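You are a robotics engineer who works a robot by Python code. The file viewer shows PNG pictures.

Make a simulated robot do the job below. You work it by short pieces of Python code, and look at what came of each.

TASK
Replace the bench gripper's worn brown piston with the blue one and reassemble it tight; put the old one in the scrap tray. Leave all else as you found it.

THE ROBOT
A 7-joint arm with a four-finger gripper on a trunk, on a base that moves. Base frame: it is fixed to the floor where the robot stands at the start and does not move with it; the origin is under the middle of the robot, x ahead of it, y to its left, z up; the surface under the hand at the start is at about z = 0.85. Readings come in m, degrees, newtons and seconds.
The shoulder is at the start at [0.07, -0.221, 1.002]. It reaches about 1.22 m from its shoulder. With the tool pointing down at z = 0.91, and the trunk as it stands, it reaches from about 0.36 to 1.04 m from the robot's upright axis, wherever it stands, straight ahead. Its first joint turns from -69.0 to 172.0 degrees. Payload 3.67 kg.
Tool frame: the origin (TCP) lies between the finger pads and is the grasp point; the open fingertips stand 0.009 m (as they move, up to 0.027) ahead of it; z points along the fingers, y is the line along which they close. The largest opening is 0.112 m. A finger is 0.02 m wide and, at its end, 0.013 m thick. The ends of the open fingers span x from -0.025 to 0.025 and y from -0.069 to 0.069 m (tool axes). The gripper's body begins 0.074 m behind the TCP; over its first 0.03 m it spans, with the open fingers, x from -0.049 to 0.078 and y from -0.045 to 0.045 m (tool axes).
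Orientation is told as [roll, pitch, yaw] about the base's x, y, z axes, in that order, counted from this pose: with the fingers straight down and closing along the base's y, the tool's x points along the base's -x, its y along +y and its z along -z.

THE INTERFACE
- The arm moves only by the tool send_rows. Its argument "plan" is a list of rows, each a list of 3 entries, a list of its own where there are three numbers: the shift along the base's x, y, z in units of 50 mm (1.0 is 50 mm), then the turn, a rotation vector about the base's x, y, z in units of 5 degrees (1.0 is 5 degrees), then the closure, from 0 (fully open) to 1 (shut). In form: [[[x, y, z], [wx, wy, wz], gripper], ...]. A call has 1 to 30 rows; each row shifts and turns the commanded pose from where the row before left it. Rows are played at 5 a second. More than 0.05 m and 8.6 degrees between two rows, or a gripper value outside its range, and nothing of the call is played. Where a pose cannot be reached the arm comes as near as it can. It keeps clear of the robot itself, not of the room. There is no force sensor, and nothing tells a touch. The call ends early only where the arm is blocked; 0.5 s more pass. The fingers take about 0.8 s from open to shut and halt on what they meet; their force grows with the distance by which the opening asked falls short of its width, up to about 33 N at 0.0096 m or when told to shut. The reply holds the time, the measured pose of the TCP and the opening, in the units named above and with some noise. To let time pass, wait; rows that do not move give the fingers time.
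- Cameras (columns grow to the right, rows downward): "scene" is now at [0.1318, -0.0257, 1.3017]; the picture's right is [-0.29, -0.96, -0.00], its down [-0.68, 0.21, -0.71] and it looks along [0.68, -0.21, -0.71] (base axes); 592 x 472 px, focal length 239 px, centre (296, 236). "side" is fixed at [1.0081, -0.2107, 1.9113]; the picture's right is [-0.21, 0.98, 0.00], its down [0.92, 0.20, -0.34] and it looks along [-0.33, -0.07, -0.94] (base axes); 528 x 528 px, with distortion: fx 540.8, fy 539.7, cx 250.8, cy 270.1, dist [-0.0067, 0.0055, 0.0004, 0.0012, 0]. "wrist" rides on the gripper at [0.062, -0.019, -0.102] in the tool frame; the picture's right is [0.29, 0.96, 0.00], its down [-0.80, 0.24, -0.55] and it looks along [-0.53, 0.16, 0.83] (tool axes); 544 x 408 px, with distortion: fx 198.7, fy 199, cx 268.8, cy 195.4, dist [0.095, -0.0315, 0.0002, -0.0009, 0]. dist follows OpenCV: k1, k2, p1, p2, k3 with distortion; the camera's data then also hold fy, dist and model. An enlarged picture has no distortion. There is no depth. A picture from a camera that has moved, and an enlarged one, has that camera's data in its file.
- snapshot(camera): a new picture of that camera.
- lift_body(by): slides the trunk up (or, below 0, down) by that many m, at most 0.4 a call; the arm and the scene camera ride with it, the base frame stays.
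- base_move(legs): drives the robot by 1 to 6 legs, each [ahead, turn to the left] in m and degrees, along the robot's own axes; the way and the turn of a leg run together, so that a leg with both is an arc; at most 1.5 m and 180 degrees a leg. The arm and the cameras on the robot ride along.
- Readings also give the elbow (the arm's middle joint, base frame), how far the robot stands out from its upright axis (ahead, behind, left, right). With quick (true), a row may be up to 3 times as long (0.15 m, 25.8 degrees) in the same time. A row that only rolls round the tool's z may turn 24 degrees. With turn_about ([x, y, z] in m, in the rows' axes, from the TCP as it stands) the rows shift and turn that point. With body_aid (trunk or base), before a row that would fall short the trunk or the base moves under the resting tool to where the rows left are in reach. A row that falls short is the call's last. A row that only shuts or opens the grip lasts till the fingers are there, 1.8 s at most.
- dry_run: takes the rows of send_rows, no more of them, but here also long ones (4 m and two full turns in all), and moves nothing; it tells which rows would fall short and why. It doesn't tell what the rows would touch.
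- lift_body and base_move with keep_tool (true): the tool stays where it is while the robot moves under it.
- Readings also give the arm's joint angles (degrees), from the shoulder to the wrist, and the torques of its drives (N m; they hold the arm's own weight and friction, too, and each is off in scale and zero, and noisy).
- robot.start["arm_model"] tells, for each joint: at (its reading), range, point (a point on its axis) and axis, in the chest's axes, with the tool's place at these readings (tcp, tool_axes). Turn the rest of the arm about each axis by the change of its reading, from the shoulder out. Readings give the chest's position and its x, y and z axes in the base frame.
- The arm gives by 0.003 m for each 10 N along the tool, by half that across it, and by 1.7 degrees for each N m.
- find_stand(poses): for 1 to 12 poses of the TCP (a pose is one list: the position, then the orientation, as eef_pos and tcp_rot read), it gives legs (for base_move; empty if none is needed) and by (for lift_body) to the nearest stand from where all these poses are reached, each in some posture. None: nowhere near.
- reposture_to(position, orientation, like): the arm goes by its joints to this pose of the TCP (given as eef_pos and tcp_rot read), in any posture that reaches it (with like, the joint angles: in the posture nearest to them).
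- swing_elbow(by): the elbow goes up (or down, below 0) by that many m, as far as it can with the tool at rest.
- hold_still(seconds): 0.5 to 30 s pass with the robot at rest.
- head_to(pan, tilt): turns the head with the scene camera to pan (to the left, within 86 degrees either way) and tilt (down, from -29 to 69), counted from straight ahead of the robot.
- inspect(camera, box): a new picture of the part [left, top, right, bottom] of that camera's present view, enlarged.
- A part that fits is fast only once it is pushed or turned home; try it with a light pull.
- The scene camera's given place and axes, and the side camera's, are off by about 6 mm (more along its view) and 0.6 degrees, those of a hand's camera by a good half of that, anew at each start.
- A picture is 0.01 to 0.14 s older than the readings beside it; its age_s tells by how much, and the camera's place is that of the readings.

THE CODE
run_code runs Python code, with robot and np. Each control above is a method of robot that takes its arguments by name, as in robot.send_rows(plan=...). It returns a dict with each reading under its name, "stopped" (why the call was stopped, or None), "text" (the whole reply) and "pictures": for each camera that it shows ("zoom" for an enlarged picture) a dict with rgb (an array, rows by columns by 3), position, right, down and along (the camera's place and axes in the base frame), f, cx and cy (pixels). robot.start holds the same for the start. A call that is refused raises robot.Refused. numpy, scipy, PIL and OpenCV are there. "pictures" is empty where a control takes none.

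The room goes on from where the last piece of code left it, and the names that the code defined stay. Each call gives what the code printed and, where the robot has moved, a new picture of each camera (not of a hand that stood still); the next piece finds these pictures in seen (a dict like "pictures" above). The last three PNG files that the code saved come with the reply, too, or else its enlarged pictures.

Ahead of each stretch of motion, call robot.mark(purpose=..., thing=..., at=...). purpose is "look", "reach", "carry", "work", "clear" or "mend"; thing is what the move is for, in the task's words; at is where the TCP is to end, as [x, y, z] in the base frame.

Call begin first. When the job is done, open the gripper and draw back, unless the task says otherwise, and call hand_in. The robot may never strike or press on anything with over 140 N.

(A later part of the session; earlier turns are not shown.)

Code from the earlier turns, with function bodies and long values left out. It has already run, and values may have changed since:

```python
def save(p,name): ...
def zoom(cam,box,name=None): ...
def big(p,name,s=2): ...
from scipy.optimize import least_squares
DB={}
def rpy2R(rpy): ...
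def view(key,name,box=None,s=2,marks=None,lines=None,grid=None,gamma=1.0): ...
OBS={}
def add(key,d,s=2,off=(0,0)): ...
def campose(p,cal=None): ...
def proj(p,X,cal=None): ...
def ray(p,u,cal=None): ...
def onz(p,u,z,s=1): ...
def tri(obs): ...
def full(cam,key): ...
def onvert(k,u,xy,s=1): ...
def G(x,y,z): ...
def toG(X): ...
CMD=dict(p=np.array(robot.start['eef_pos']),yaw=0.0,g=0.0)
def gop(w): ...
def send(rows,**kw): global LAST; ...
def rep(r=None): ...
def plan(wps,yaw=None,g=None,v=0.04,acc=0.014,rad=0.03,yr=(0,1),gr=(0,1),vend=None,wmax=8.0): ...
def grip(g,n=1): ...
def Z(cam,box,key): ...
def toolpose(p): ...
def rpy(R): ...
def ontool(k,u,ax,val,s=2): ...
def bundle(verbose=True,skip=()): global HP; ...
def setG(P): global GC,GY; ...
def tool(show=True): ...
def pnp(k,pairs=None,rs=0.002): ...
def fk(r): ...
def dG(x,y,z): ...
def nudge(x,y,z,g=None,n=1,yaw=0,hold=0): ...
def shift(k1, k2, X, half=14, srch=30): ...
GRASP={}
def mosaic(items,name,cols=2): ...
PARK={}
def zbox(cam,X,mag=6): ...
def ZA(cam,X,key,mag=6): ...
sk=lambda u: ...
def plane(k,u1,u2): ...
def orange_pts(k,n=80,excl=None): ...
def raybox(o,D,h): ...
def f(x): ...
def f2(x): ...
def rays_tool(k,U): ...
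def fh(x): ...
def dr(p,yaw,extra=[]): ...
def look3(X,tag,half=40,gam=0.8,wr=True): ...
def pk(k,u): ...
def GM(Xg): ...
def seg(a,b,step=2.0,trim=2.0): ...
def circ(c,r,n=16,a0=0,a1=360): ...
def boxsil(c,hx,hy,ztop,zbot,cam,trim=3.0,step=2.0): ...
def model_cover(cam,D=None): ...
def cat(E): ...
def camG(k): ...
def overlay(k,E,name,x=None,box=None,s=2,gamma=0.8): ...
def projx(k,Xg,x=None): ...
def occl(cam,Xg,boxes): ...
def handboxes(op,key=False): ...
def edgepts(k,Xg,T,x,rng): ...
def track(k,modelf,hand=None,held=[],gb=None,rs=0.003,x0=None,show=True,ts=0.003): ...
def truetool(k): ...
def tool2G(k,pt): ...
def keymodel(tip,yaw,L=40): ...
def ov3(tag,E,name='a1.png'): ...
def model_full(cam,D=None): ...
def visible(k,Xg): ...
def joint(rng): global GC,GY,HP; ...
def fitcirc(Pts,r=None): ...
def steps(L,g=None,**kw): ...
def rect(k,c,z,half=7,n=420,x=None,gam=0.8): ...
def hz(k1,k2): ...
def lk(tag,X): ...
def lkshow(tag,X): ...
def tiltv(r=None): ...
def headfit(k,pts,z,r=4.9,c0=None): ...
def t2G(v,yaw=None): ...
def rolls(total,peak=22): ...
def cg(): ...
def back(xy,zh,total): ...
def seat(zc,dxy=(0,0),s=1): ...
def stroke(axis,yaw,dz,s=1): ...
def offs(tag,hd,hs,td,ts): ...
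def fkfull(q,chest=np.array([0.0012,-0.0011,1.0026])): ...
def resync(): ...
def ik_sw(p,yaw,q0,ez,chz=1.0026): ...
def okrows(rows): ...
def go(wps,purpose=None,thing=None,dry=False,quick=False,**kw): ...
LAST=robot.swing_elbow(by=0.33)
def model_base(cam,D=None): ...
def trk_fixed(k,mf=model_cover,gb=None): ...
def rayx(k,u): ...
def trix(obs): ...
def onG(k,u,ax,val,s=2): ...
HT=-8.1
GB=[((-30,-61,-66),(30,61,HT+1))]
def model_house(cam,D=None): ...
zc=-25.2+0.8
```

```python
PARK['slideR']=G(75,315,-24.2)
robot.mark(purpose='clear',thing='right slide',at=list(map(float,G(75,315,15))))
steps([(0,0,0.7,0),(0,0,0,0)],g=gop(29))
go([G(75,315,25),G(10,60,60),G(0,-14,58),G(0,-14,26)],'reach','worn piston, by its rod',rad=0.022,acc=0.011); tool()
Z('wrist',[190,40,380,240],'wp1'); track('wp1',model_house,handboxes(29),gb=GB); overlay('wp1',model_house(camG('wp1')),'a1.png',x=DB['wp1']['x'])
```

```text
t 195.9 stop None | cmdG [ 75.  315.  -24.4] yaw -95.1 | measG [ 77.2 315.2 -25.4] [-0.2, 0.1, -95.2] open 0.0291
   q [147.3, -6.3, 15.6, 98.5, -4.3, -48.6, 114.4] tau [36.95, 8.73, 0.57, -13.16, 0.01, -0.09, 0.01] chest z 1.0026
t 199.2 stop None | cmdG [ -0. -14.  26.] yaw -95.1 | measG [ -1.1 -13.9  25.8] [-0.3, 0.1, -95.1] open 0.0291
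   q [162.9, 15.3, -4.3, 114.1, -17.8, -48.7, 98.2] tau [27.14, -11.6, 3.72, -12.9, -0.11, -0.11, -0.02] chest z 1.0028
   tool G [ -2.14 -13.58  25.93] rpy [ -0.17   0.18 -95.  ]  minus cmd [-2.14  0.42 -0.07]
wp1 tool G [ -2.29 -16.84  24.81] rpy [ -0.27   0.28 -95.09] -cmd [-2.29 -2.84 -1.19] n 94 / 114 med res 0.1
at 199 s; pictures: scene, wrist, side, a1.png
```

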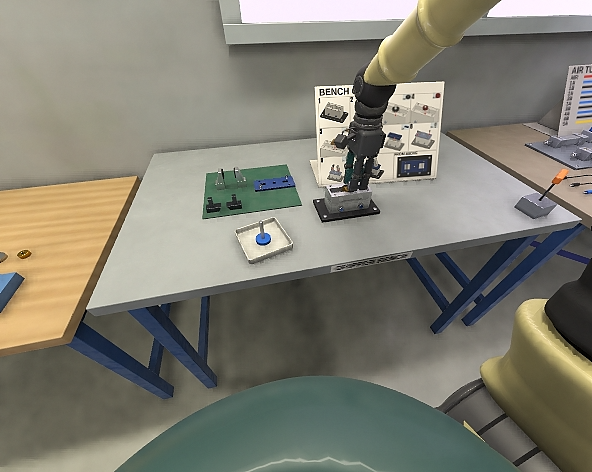

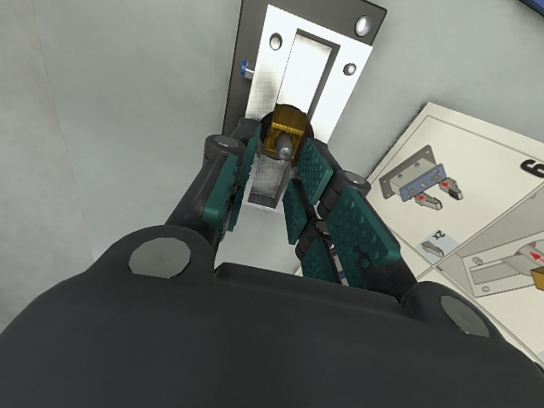

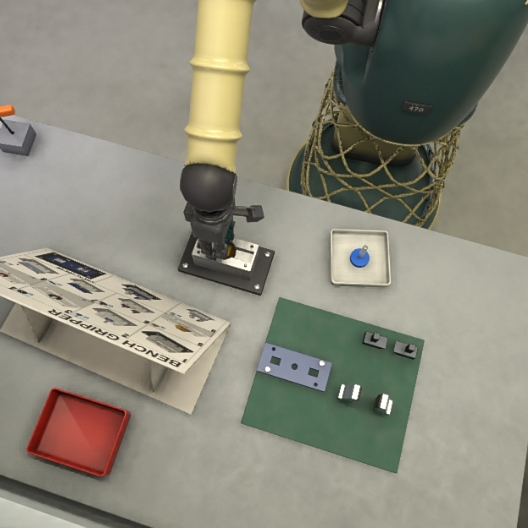

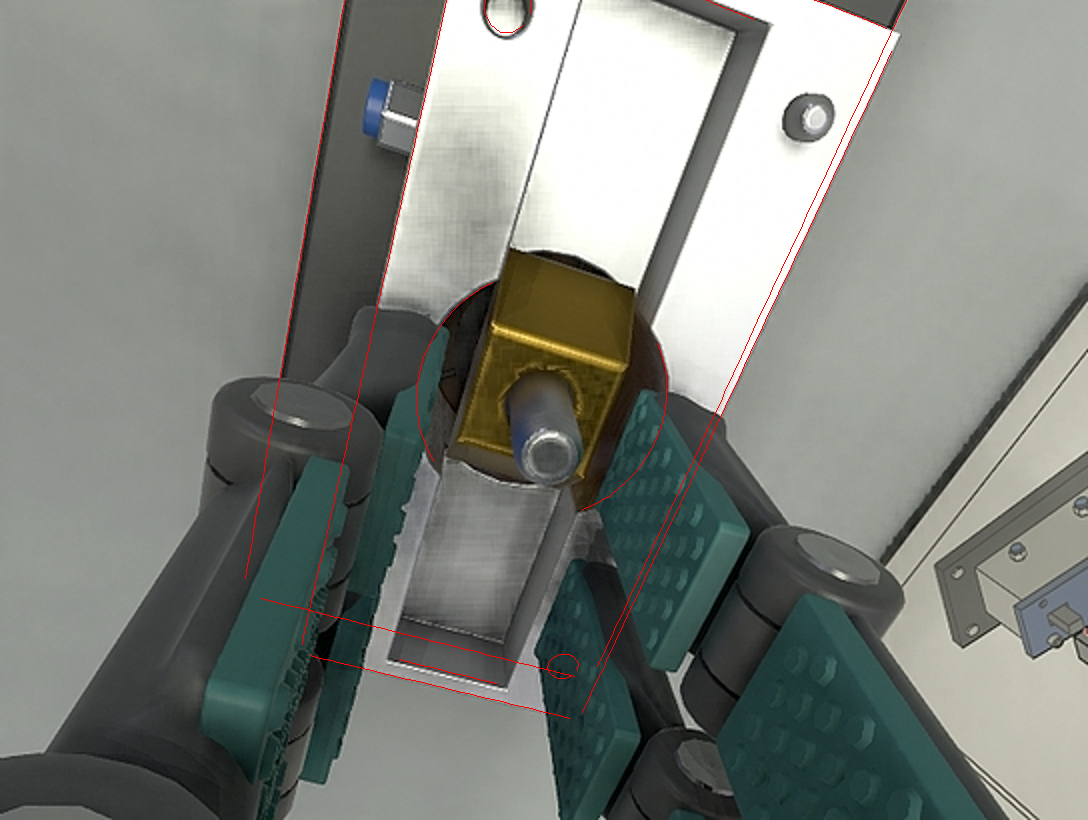

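```python
print(ontool('wp1',(548,455),2,10.8))
steps([(1.0,0.3,0,0),(1.0,0.3,0,0)],g=gop(18))
grip(1.0); GRASP['piston']=CMD['p'].copy(); tq=LAST['joint torques']
Z('wrist',[170,0,390,260],'wp2'); track('wp2',model_house,handboxes(10),gb=GB)
go([CMD['p']+[0,0,0.02]],'work','draw the worn piston out of the bore',v=0.005,acc=0.002); print(tiltv())
ZA('scene',G(0,10,10),'sp3'); view('sp3','a1.png',gamma=0.7,box=[150,50,450,330],s=3)
```

```text
[16.7753  1.9416 10.8   ]
t 199.9 stop None | cmdG [  2.  -13.4  26. ] yaw -95.1 | measG [  4.2 -13.5  26.4] [-0.3, 0.2, -95.1] open 0.0183
   q [162.5, 15.3, -4.1, 113.6, -17.7, -48.9, 98.2] tau [27.49, -12.28, 3.54, -12.11, -0.05, 0.09, -0.04] chest z 1.0027
t 200.4 stop None | cmdG [  2.  -13.4  26. ] yaw -95.1 | measG [  2.4 -13.   26.3] [-0.3, 0.2, -95.1] open 0.0102
   q [162.5, 15.3, -4.2, 113.7, -17.7, -48.9, 98.2] tau [28.05, -11.29, 3.51, -12.75, -0.05, 0.02, -0.01] chest z 1.0027
wp2 tool G [  1.12 -15.95  25.13] rpy [ -0.32   0.25 -95.05] -cmd [-0.88 -2.55 -0.87] n 171 / 176 med res 0.19
t 202.1 stop None | cmdG [  2.  -13.4  46. ] yaw -95.1 | measG [  2.9 -15.3  47. ] [-0.4, 0.2, -95.1] open 0.0102
   q [163.9, 15.1, -4.2, 112.7, -17.0, -51.2, 97.5] tau [27.74, -11.57, 3.58, -13.81, -0.11, -0.04, -0.08] chest z 1.0027
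[-0.4  0.2]
at 202 s; pictures: scene, wrist, side, a1.png
```

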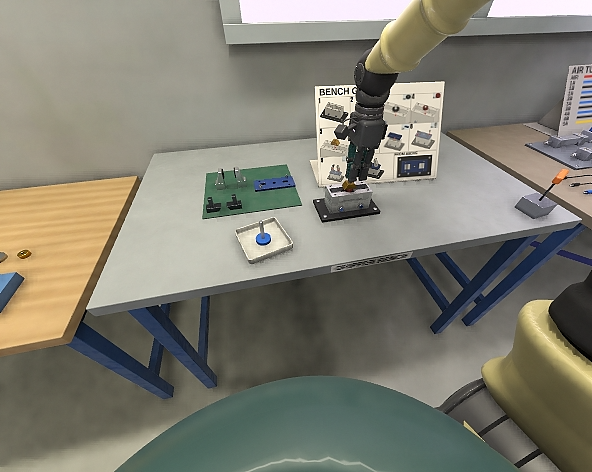

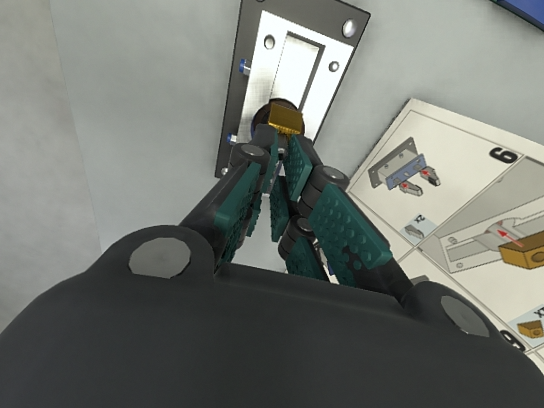

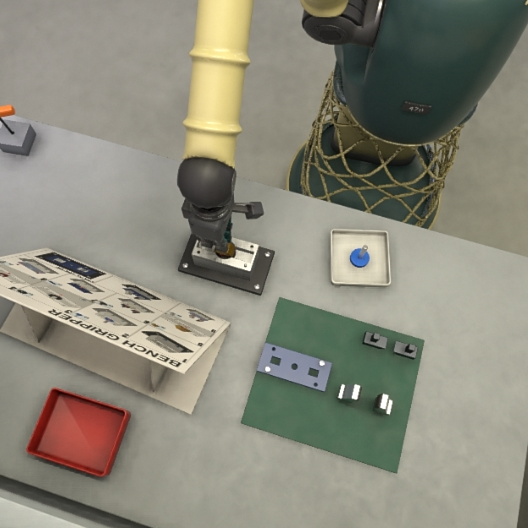

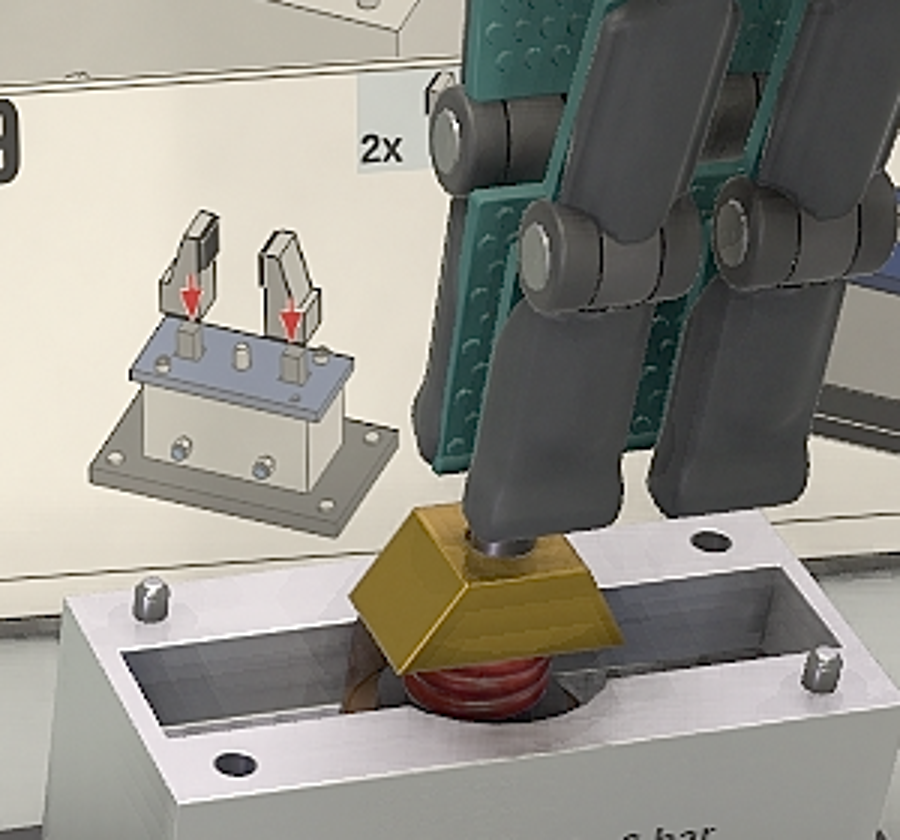

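```python
go([G(1.3,-13.4,91)],'work','draw the worn piston out of the bore',v=0.009,acc=0.004); tool()
ZA('scene',G(0,10,20),'sp4'); trk_fixed('sp4',model_house,GB); view('sp4','a1.png',gamma=0.7,box=[150,70,450,370],s=3)
ZA('side',G(0,0,0),'dp4'); view('dp4','a2.png',gamma=0.7,s=1.6)
Z('wrist',[170,0,390,260],'wp4'); track('wp4',model_house,handboxes(10),gb=GB,held=[((-5,-21,30),(37,21,85))]);
```

```text
t 203.9 stop None | cmdG [  1.3 -13.4  91. ] yaw -95.1 | measG [  3.1 -12.6  90.4] [0.1, -0.1, -94.9] open 0.0102
   q [166.8, 14.7, -3.6, 110.7, -16.5, -55.8, 97.4] tau [26.97, -11.97, 3.9, -14.4, 0.06, -0.1, -0.06] chest z 1.0028
   tool G [  2.01 -14.48  92.83] rpy [  0.11  -0.01 -94.93]  minus cmd [ 0.71 -1.08  1.83]
sp4 [-0.04  0.06  0.21] [ 0.  0. -0.] 353 383 0.24
wp4 tool G [  1.21 -15.08  89.67] rpy [  0.05   0.   -94.97] -cmd [-0.09 -1.68 -1.33] n 229 / 230 med res 0.11
at 204 s; pictures: scene, wrist, side, a1.png, a2.png
```

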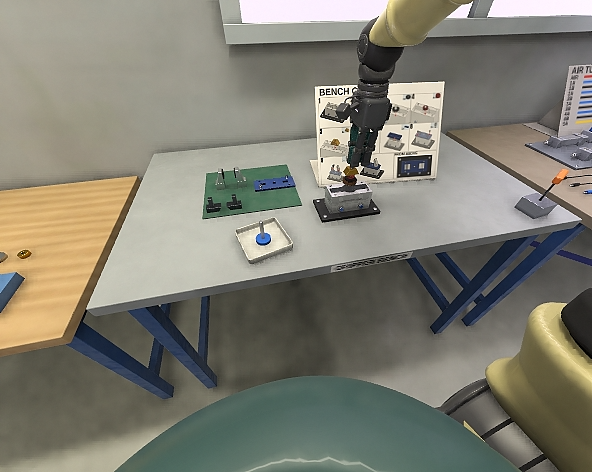

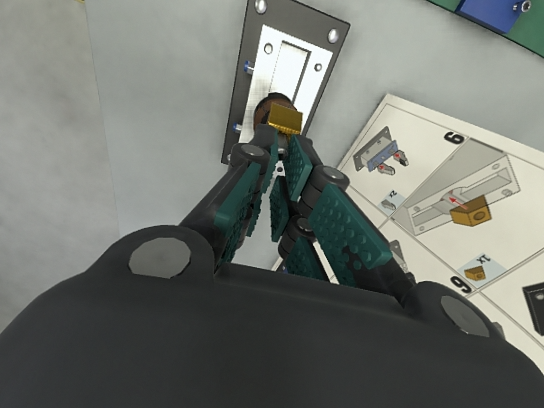

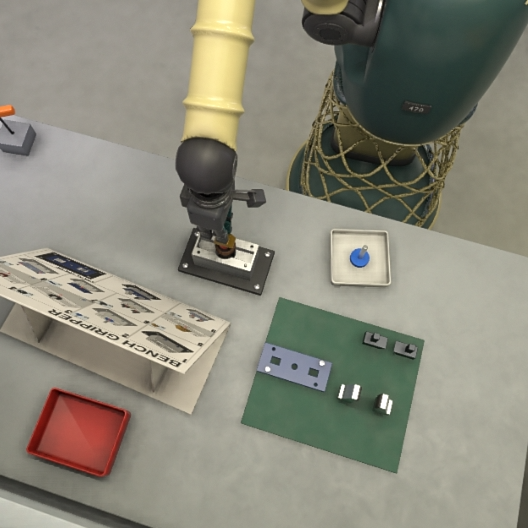

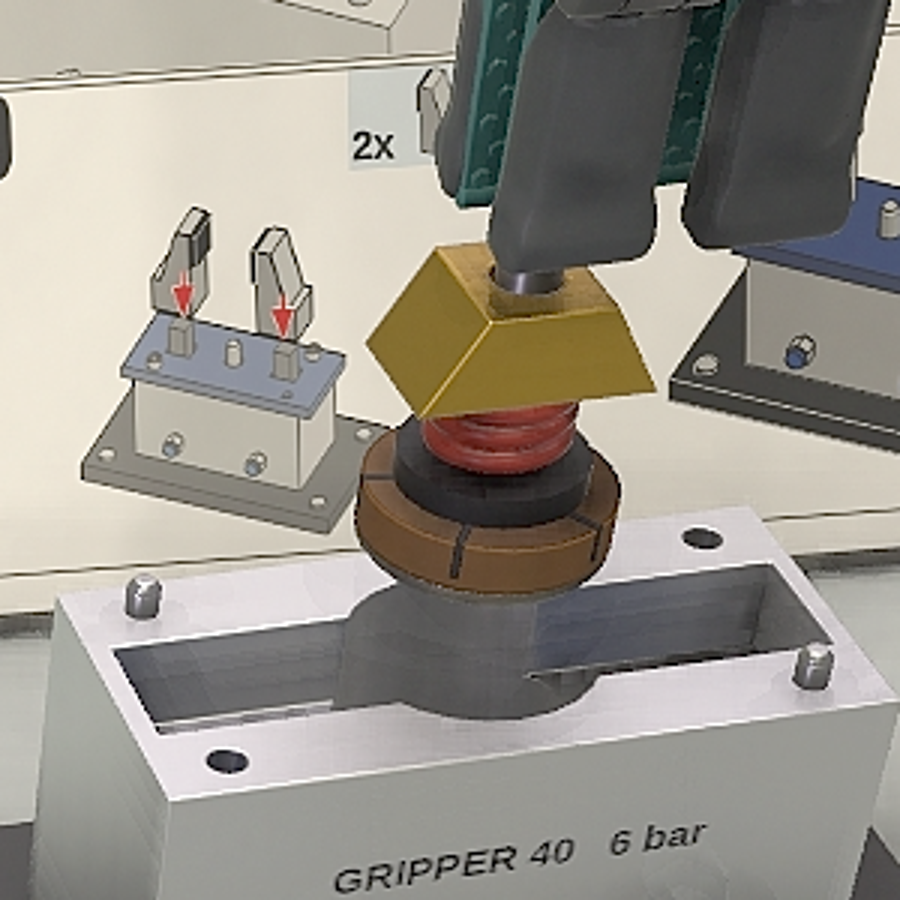

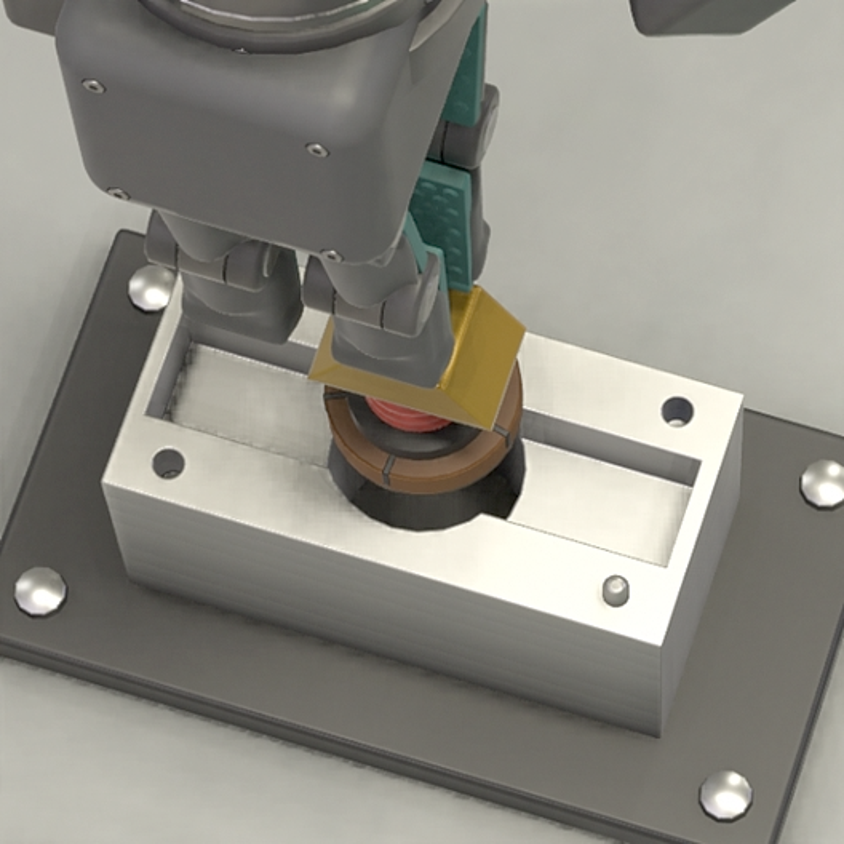

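```python
c3=lambda u:np.array(u)/3+(150,70)
def width(k,u1,u2,c):
    o,d1=rayx(k,u1);_,d2=rayx(k,u2);A=GM(c)
    ds=[]
    for d in(d1,d2):
        n=np.cross(d,[0,0,1]); n/=np.linalg.norm(n); ds.append((o-A)@n*1000)
    return ds
print('wedge',np.round([onG('sp4',c3(u),0,0.8-11,1) for u in [(492,322),(617,309),(421,417),(657,392)]],1))
for n,a,b,fr in [('spring',(421,425),(578,425),[(495,472)]),('washer',(393,465),(591,485),[(488,501),(487,526)]),('disc',(357,495),(620,500),[(478,552),(476,596)])]:
    ds=width('sp4',c3(a),c3(b),(0.8,0.8,20)); r_=abs(ds[0]-ds[1])/2
    out=[]
    for u in fr:
        o,d=rayx('sp4',c3(u)); a_=toG(o); b_=toG(o+d)-a_; h=b_[:2]/np.linalg.norm(b_[:2]); t=((np.array([0.8,0.8])-a_[:2])@h-r_)/np.linalg.norm(b_[:2]); out.append(round((a_+t*b_)[2],1))
    print(n,np.round(ds,1),'r',round(r_,1),'z',out)
pr=toG(tri([(k,OBS[(k,'prod')]) for k in('s0p','d0p')])); pb=toG(tri([(k,OBS[(k,'pbase')]) for k in('s0p','d0p')])); print(pr,pb)
view('s0p','a1.png',box=[230,170,360,290],s=6)
```

```text
wedge [[-10.2  11.   55.9]
 [-10.2  -8.5  55.5]
 [-10.2  19.8  41.4]
 [-10.2 -17.5  40.7]]
spring [-12.2  10.9] r 11.6 z [np.float64(29.9)]
washer [-15.5  14.5] r 15.0 z [np.float64(26.9), np.float64(22.6)]
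disc [-20.2  19.1] r 19.7 z [np.float64(20.9), np.float64(13.3)]
[-87.0232 260.4573  -8.5044] [-86.898  260.3751 -64.9294]
at 204 s; pictures: a1.png
```

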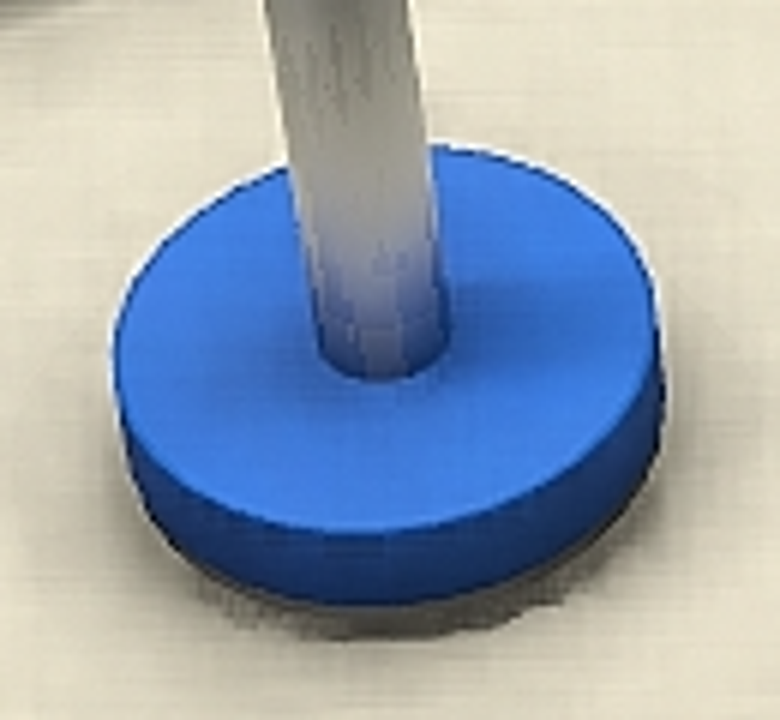

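```python
go([G(1.3,-13.4,97),G(40,80,97),G(80,146,60),G(80,146,11)],'carry','worn piston with its parts to the mat',rad=0.02,acc=0.007,v=0.03); tq=LAST['joint torques']
go([G(80,146,3.3)],v=0.003,acc=0.002); tool()
ZA('scene',G(80,160,-40),'sp5'); view('sp5','a1.png',gamma=0.7,box=[150,70,450,370],s=2.5)
```

```text
t 206.7 stop None | cmdG [ 80. 146.  11.] yaw -95.1 | measG [ 81.8 144.6  13.7] [0.1, -0.1, -94.9] open 0.0102
   q [152.3, 5.0, 6.9, 103.0, -10.1, -50.2, 105.3] tau [36.54, -1.73, 1.72, -13.6, -0.02, 0.07, 0.01] chest z 1.0027
t 207.8 stop None | cmdG [ 80.  146.    3.3] yaw -95.1 | measG [ 81.4 146.4   4.5] [0.1, -0.1, -94.9] open 0.0102
   q [151.8, 4.8, 6.8, 103.4, -10.1, -49.2, 105.4] tau [36.07, -1.26, 2.08, -13.33, 0.0, 0.04, -0.01] chest z 1.0026
   tool G [ 80.21 145.28   5.28] rpy [ -0.03  -0.19 -94.91]  minus cmd [ 0.21 -0.72  1.98]
at 208 s; pictures: scene, wrist, side, a1.png
```

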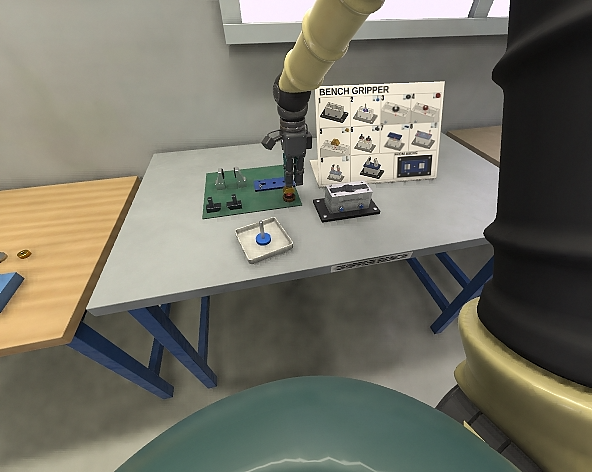

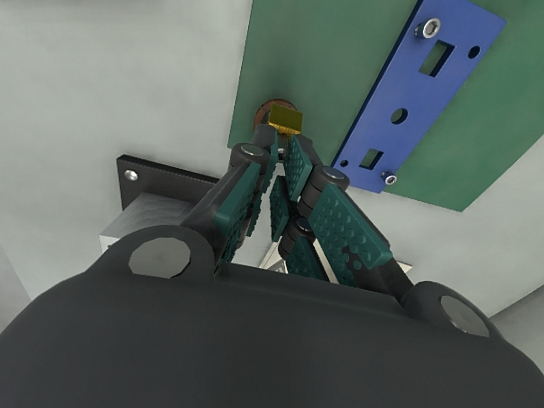

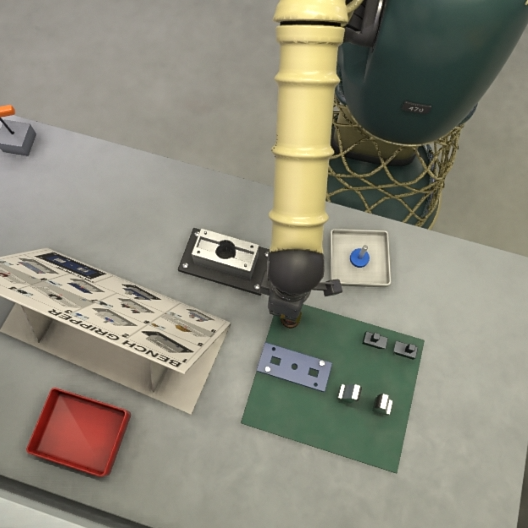

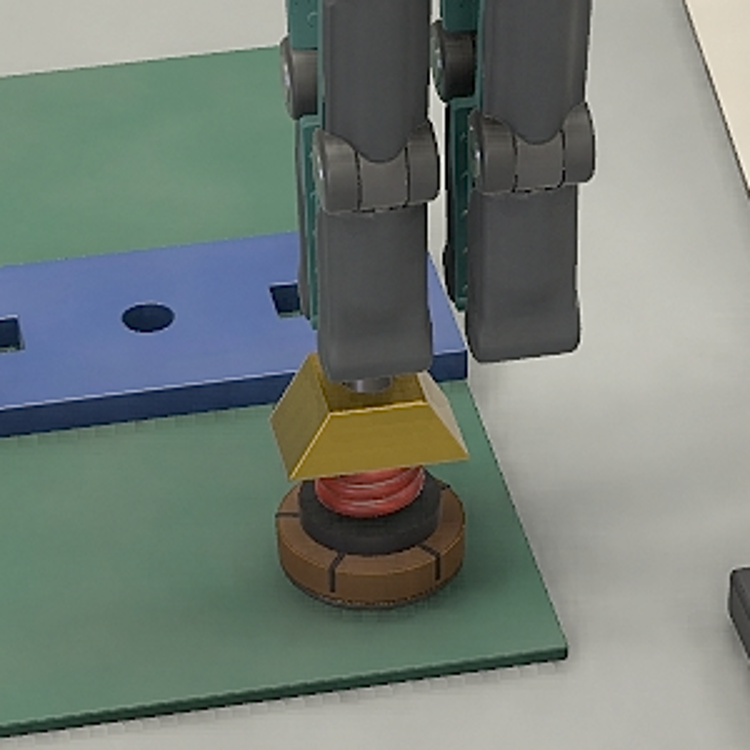

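```python
steps([(0,0,-1.3,0),(0,0,0,0)]); tool()
```

```text
t 208.3 stop None | cmdG [ 80. 146.   2.] yaw -95.1 | measG [ 81.5 146.3   4.4] [0.1, -0.1, -94.9] open 0.0102
   q [151.7, 4.8, 6.8, 103.4, -10.0, -49.2, 105.3] tau [34.1, -1.1, 1.17, -12.16, -0.02, 0.04, -0.05] chest z 1.0028
   tool G [ 80.25 145.29   5.22] rpy [ -0.01  -0.13 -94.91]  minus cmd [ 0.25 -0.71  3.22]
at 208 s; pictures: scene, wrist, side
```

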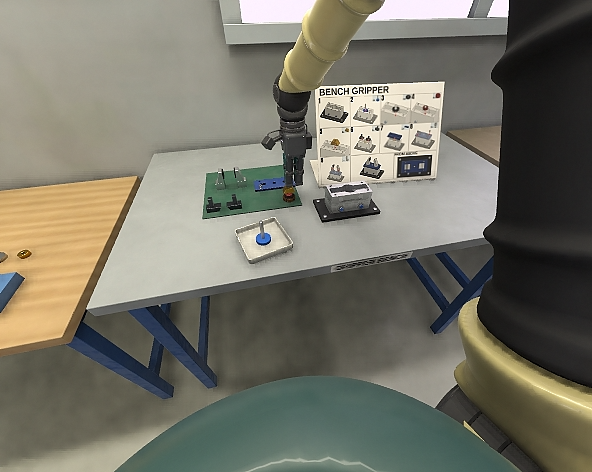

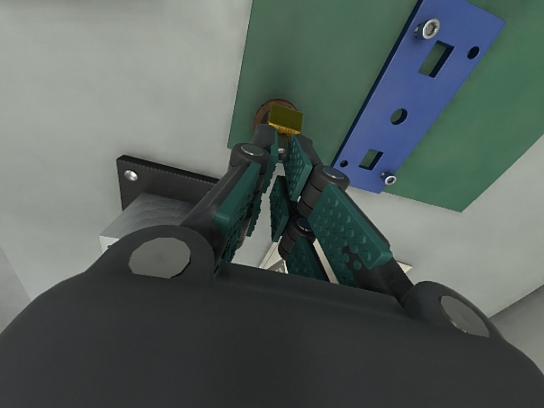

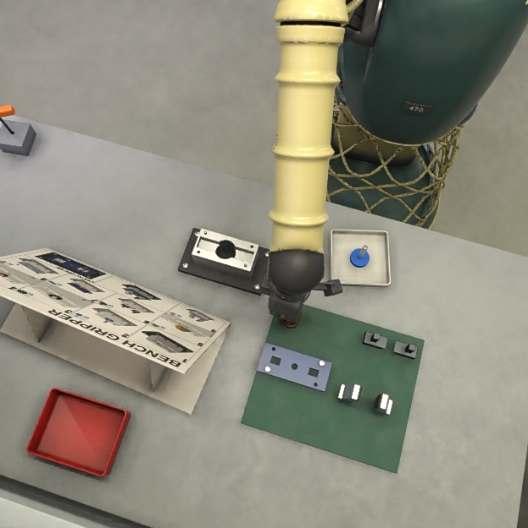

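```python
robot.mark(purpose='reach',thing='wedge',at=list(map(float,G(80,162,-10.3))))
steps([(0,0,1,0),(0,0,0,0)],g=gop(36))
go([G(80,158,3),G(80,162,-10.3)],rad=0.008,v=0.008,acc=0.004); tool()
Z('wrist',[215,80,345,220],'ww1'); view('ww1','a1.png',gamma=0.7)
ZA('scene',G(80,160,-40),'sw1'); view('sw1','a2.png',gamma=0.7,box=[150,70,450,370],s=2.5)
```

```text
t 208.8 stop None | cmdG [ 80. 146.   3.] yaw -95.1 | measG [ 81.2 144.9   3. ] [0.1, 0.0, -94.9] open 0.0362
   q [151.7, 4.9, 6.8, 103.4, -10.0, -49.1, 105.3] tau [35.33, -0.99, 1.69, -12.67, -0.05, 0.05, -0.04] chest z 1.0026
t 210.0 stop None | cmdG [ 80.  162.  -10.3] yaw -95.1 | measG [ 82.3 160.4  -7.9] [0.1, -0.1, -94.9] open 0.0362
   q [150.6, 3.6, 7.5, 103.3, -9.3, -48.1, 106.0] tau [35.21, -0.71, 1.86, -13.07, 0.07, 0.06, -0.04] chest z 1.0027
   tool G [ 80.52 160.35  -7.5 ] rpy [  0.05   0.   -95.12]  minus cmd [ 0.52 -1.65  2.8 ]
at 210 s; pictures: scene, wrist, side, a1.png, a2.png
```

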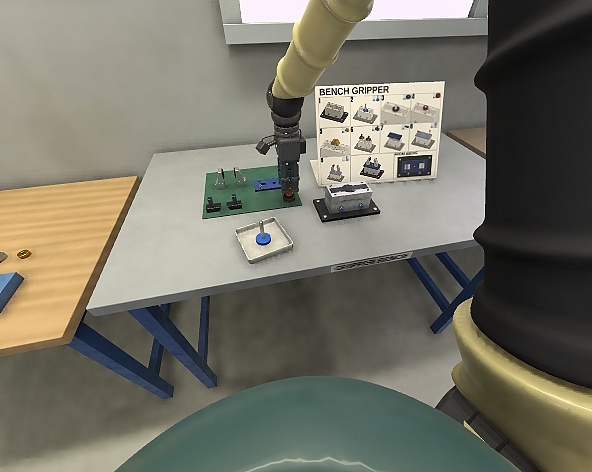

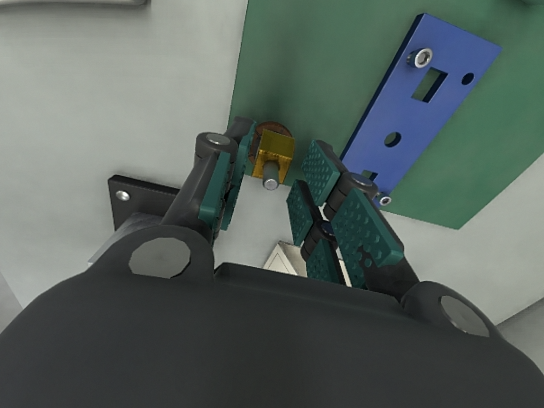

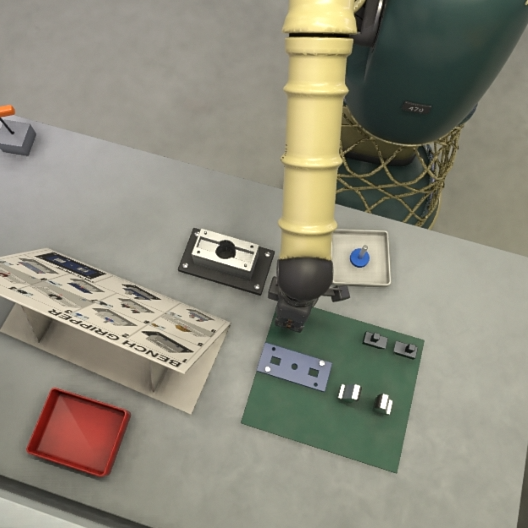

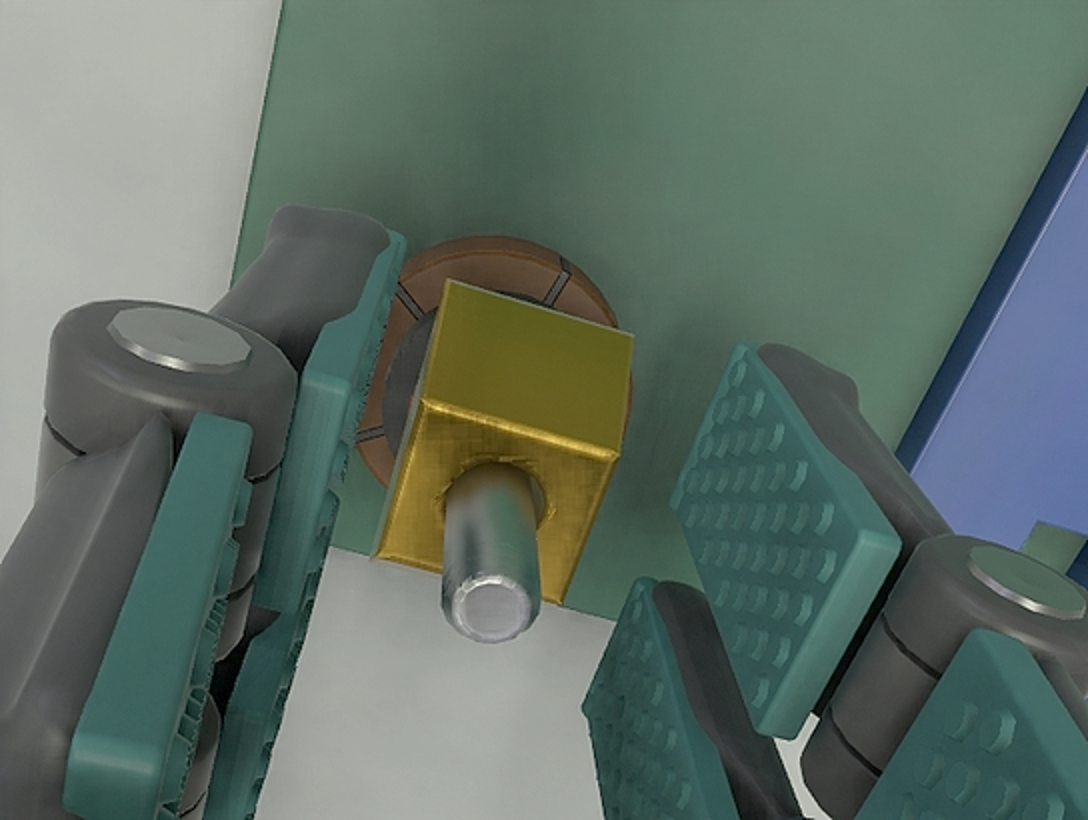

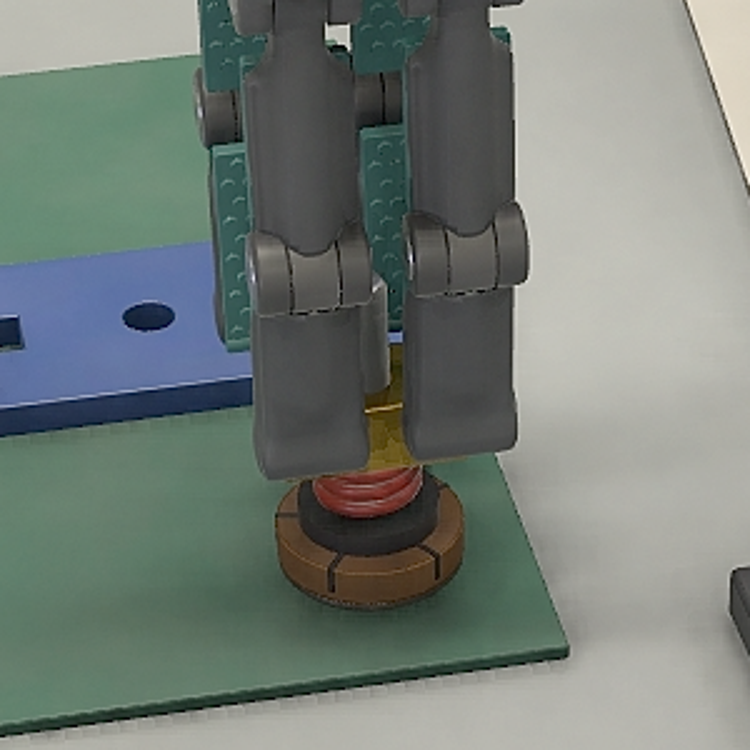

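```python
def fit_tool(k,pairs,z0,zs=5.0,s=2):
    # pairs: (pixel, object point in G-like axes: x across, y along, z up) -> origin in tool frame and yaw
    o,Rt=toolpose(k)
    def f(x):
        r=[]
        for u,q in pairs:
            c,s_=np.cos(x[3]),np.sin(x[3]); gx,gy=c*q[0]-s_*q[1],s_*q[0]+c*q[1]
            pt=np.array([x[0]+gy,x[1]+gx,x[2]-q[2]]); r+=list(proj(k,o+Rt@pt/1000)-np.array(u)/s)
        return np.r_[r,(x[2]-z0)/zs]
    r=least_squares(f,[0,0,z0,0]); print(k,'origin in tool',np.round(r.x[:3],2),'yaw',round(np.degrees(r.x[3]),2),'rms',round(np.sqrt(np.mean(r.fun**2)),2)); return r.x
WP=lambda:[(-11,10.2,0),(11,10.2,0),(11,-10.2,0),(-11,-10.2,0),(-11,19,-15),(11,19,-15)]
xw=fit_tool('ww1',list(zip([(425,400),(619,455),(563,604),(371,558),(447,279),(635,336)],WP())),21)
print('rod',ontool('ww1',(491,607),2,xw[2]-23))
```

```text
ww1 origin in tool [ 1.02 -1.56 21.1 ] yaw -0.08 rms 1.5
rod [ 1.4768 -2.3386 -1.9035]
at 210 s; pictures: none, as the robot has not moved
```

```python
steps([(-1.0,0.5,-0.4,0),(-0.9,0.5,-0.4,0)],g=gop(29))
grip(1.0); GRASP['wedge']=CMD['p'].copy(); STK=cg().copy()
go([CMD['p']+[0,0,0.034]],'carry','wedge off the rod',v=0.008,acc=0.004)
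Z('wrist',[215,80,345,220],'ww2'); view('ww2','a1.png',gamma=0.7,s=1.6)
ZA('scene',G(80,160,-30),'sw2'); view('sw2','a2.png',gamma=0.7,box=[150,70,450,370],s=2.5)
```

```text
t 210.9 stop None | cmdG [ 78.1 163.  -11.1] yaw -95.1 | measG [ 79.5 164.   -8.7] [0.1, -0.1, -94.9] open 0.0288
   q [150.7, 3.5, 7.6, 103.7, -9.2, -47.8, 106.1] tau [35.69, -0.05, 1.55, -12.63, -0.03, 0.01, -0.04] chest z 1.0026
t 211.4 stop None | cmdG [ 78.1 163.  -11.1] yaw -95.1 | measG [ 79.8 163.8  -8.7] [0.1, 0.0, -94.9] open 0.0229
   q [150.7, 3.5, 7.5, 103.7, -9.2, -47.8, 106.1] tau [34.65, 0.45, 1.47, -12.39, 0.03, -0.26, -0.01] chest z 1.0027
t 212.9 stop None | cmdG [ 78.1 163.   22.9] yaw -95.1 | measG [ 79.  161.9  22.9] [0.1, -0.1, -94.9] open 0.0229
   q [152.9, 3.9, 8.0, 102.6, -9.3, -51.1, 106.2] tau [34.96, -0.3, 1.71, -13.43, 0.04, -0.13, -0.03] chest z 1.0027
at 213 s; pictures: scene, wrist, side, a1.png, a2.png
```

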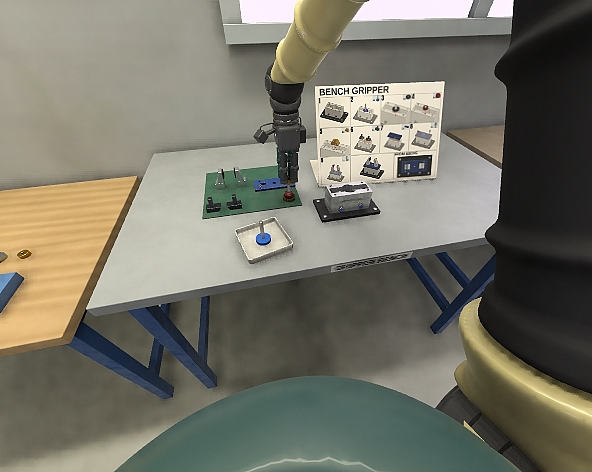

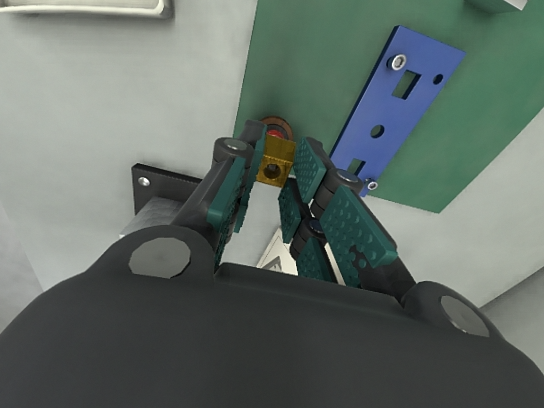

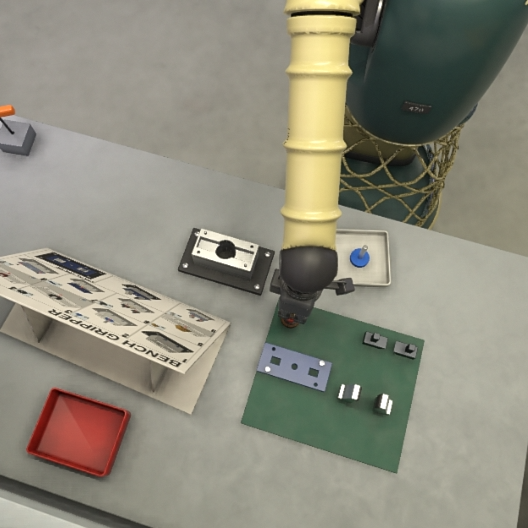

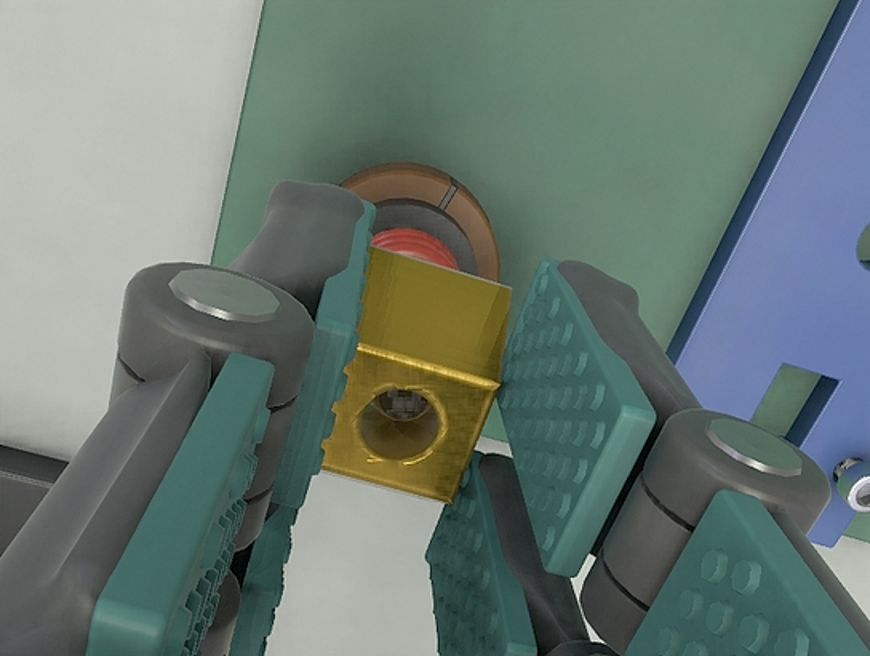

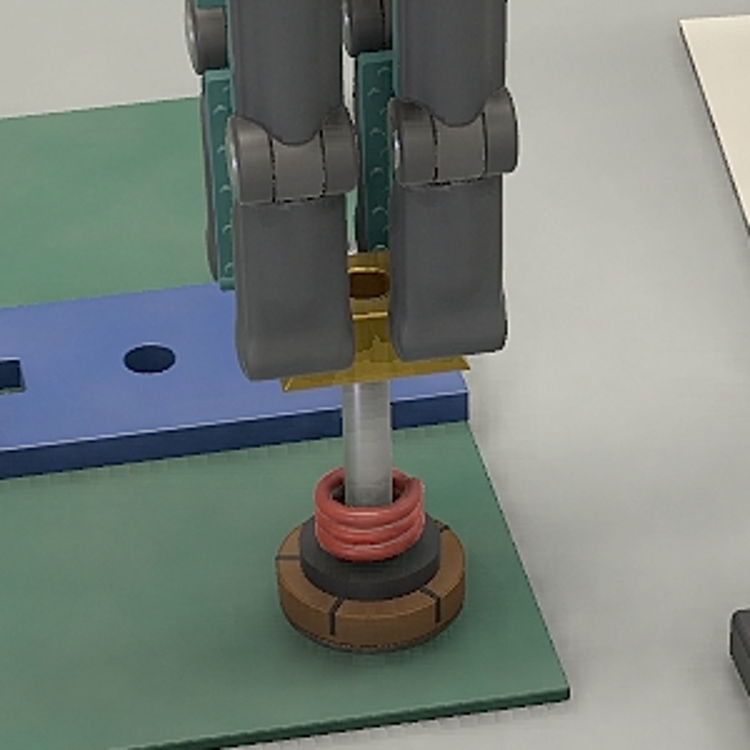

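```python
go([G(78.1,163,42),G(78,268,30),G(78,268,-35)],'carry','wedge to the mat',rad=0.014,acc=0.009,v=0.03)
go([G(78,268,-42.5)],v=0.003,acc=0.002); tool()
Z("side",[246,275,334,363],'dw3'); view('dw3','a1.png',gamma=0.7,box=[160,170,360,370],s=3.5)
```

```text
t 215.0 stop None | cmdG [ 78. 268. -35.] yaw -95.1 | measG [ 79.4 265.6 -35.3] [0.1, 0.0, -94.9] open 0.0229
   q [147.5, -3.5, 13.0, 100.9, -5.7, -46.7, 111.8] tau [38.41, 7.05, 0.88, -13.16, -0.03, 0.01, -0.02] chest z 1.0026
t 216.0 stop None | cmdG [ 78.  268.  -42.5] yaw -95.1 | measG [ 79.6 267.6 -38.6] [0.1, 0.0, -94.9] open 0.0229
   q [147.1, -3.6, 12.9, 101.2, -5.7, -46.0, 111.7] tau [35.32, 6.86, -0.85, -11.6, -0.34, -0.16, -0.04] chest z 1.0027
   tool G [ 77.15 265.75 -39.67] rpy [  0.13  -0.   -95.09]  minus cmd [-0.85 -2.25  2.83]
at 216 s; pictures: scene, wrist, side, a1.png
```

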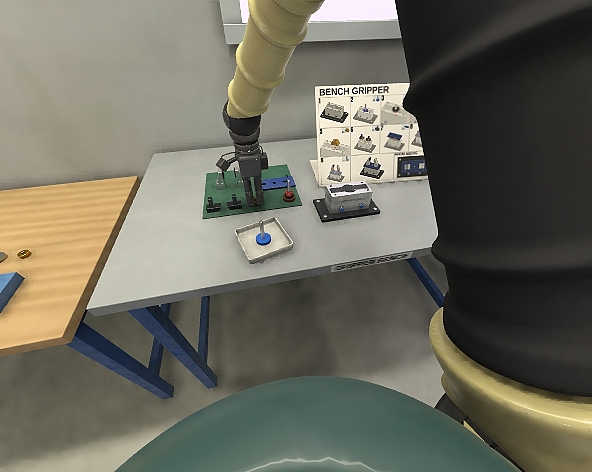

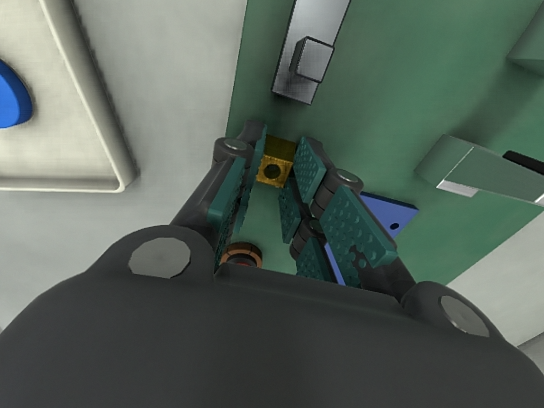

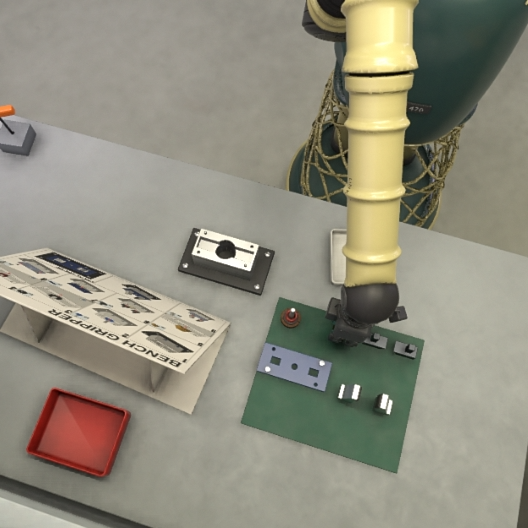

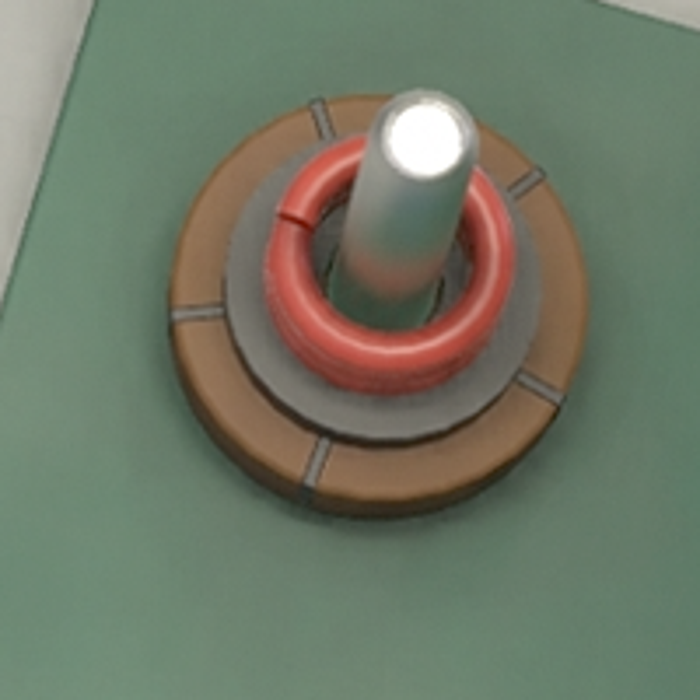

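```python
PARK['wedge']=G(78,268,-41.0)
robot.mark(purpose='reach',thing='spring',at=list(map(float,G(78,163,-28))))
steps([(0,0,1,0),(0,0,0,0)],g=gop(38))
go([G(78,262,-20),G(78,175,-20),G(78,163,-28)],rad=0.012,v=0.025,acc=0.008); tool()
Z('wrist',[215,80,345,220],'ws1'); view('ws1','a1.png',gamma=0.7)
ZA('scene',G(80,160,-40),'ss1'); view('ss1','a2.png',gamma=0.7,box=[150,70,450,370],s=2.5)
```

```text
t 216.5 stop None | cmdG [ 78.  268.  -41.5] yaw -95.1 | measG [ 78.9 266.3 -40.6] [0.0, 0.0, -95.0] open 0.0376
   q [147.0, -3.5, 12.9, 101.1, -5.6, -46.1, 111.7] tau [37.76, 5.93, 0.52, -12.41, -0.1, 0.06, -0.05] chest z 1.0025
t 218.5 stop None | cmdG [ 78. 163. -28.] yaw -95.1 | measG [ 79.4 160.3 -26.6] [0.0, 0.1, -95.0] open 0.0376
   q [149.5, 3.7, 7.6, 104.3, -9.7, -46.0, 106.5] tau [36.43, -0.87, 1.64, -12.44, -0.09, 0.03, -0.04] chest z 1.003
   tool G [ 78.11 161.42 -25.77] rpy [  0.11   0.17 -95.15]  minus cmd [ 0.11 -1.58  2.23]
at 218 s; pictures: scene, wrist, side, a1.png, a2.png
```

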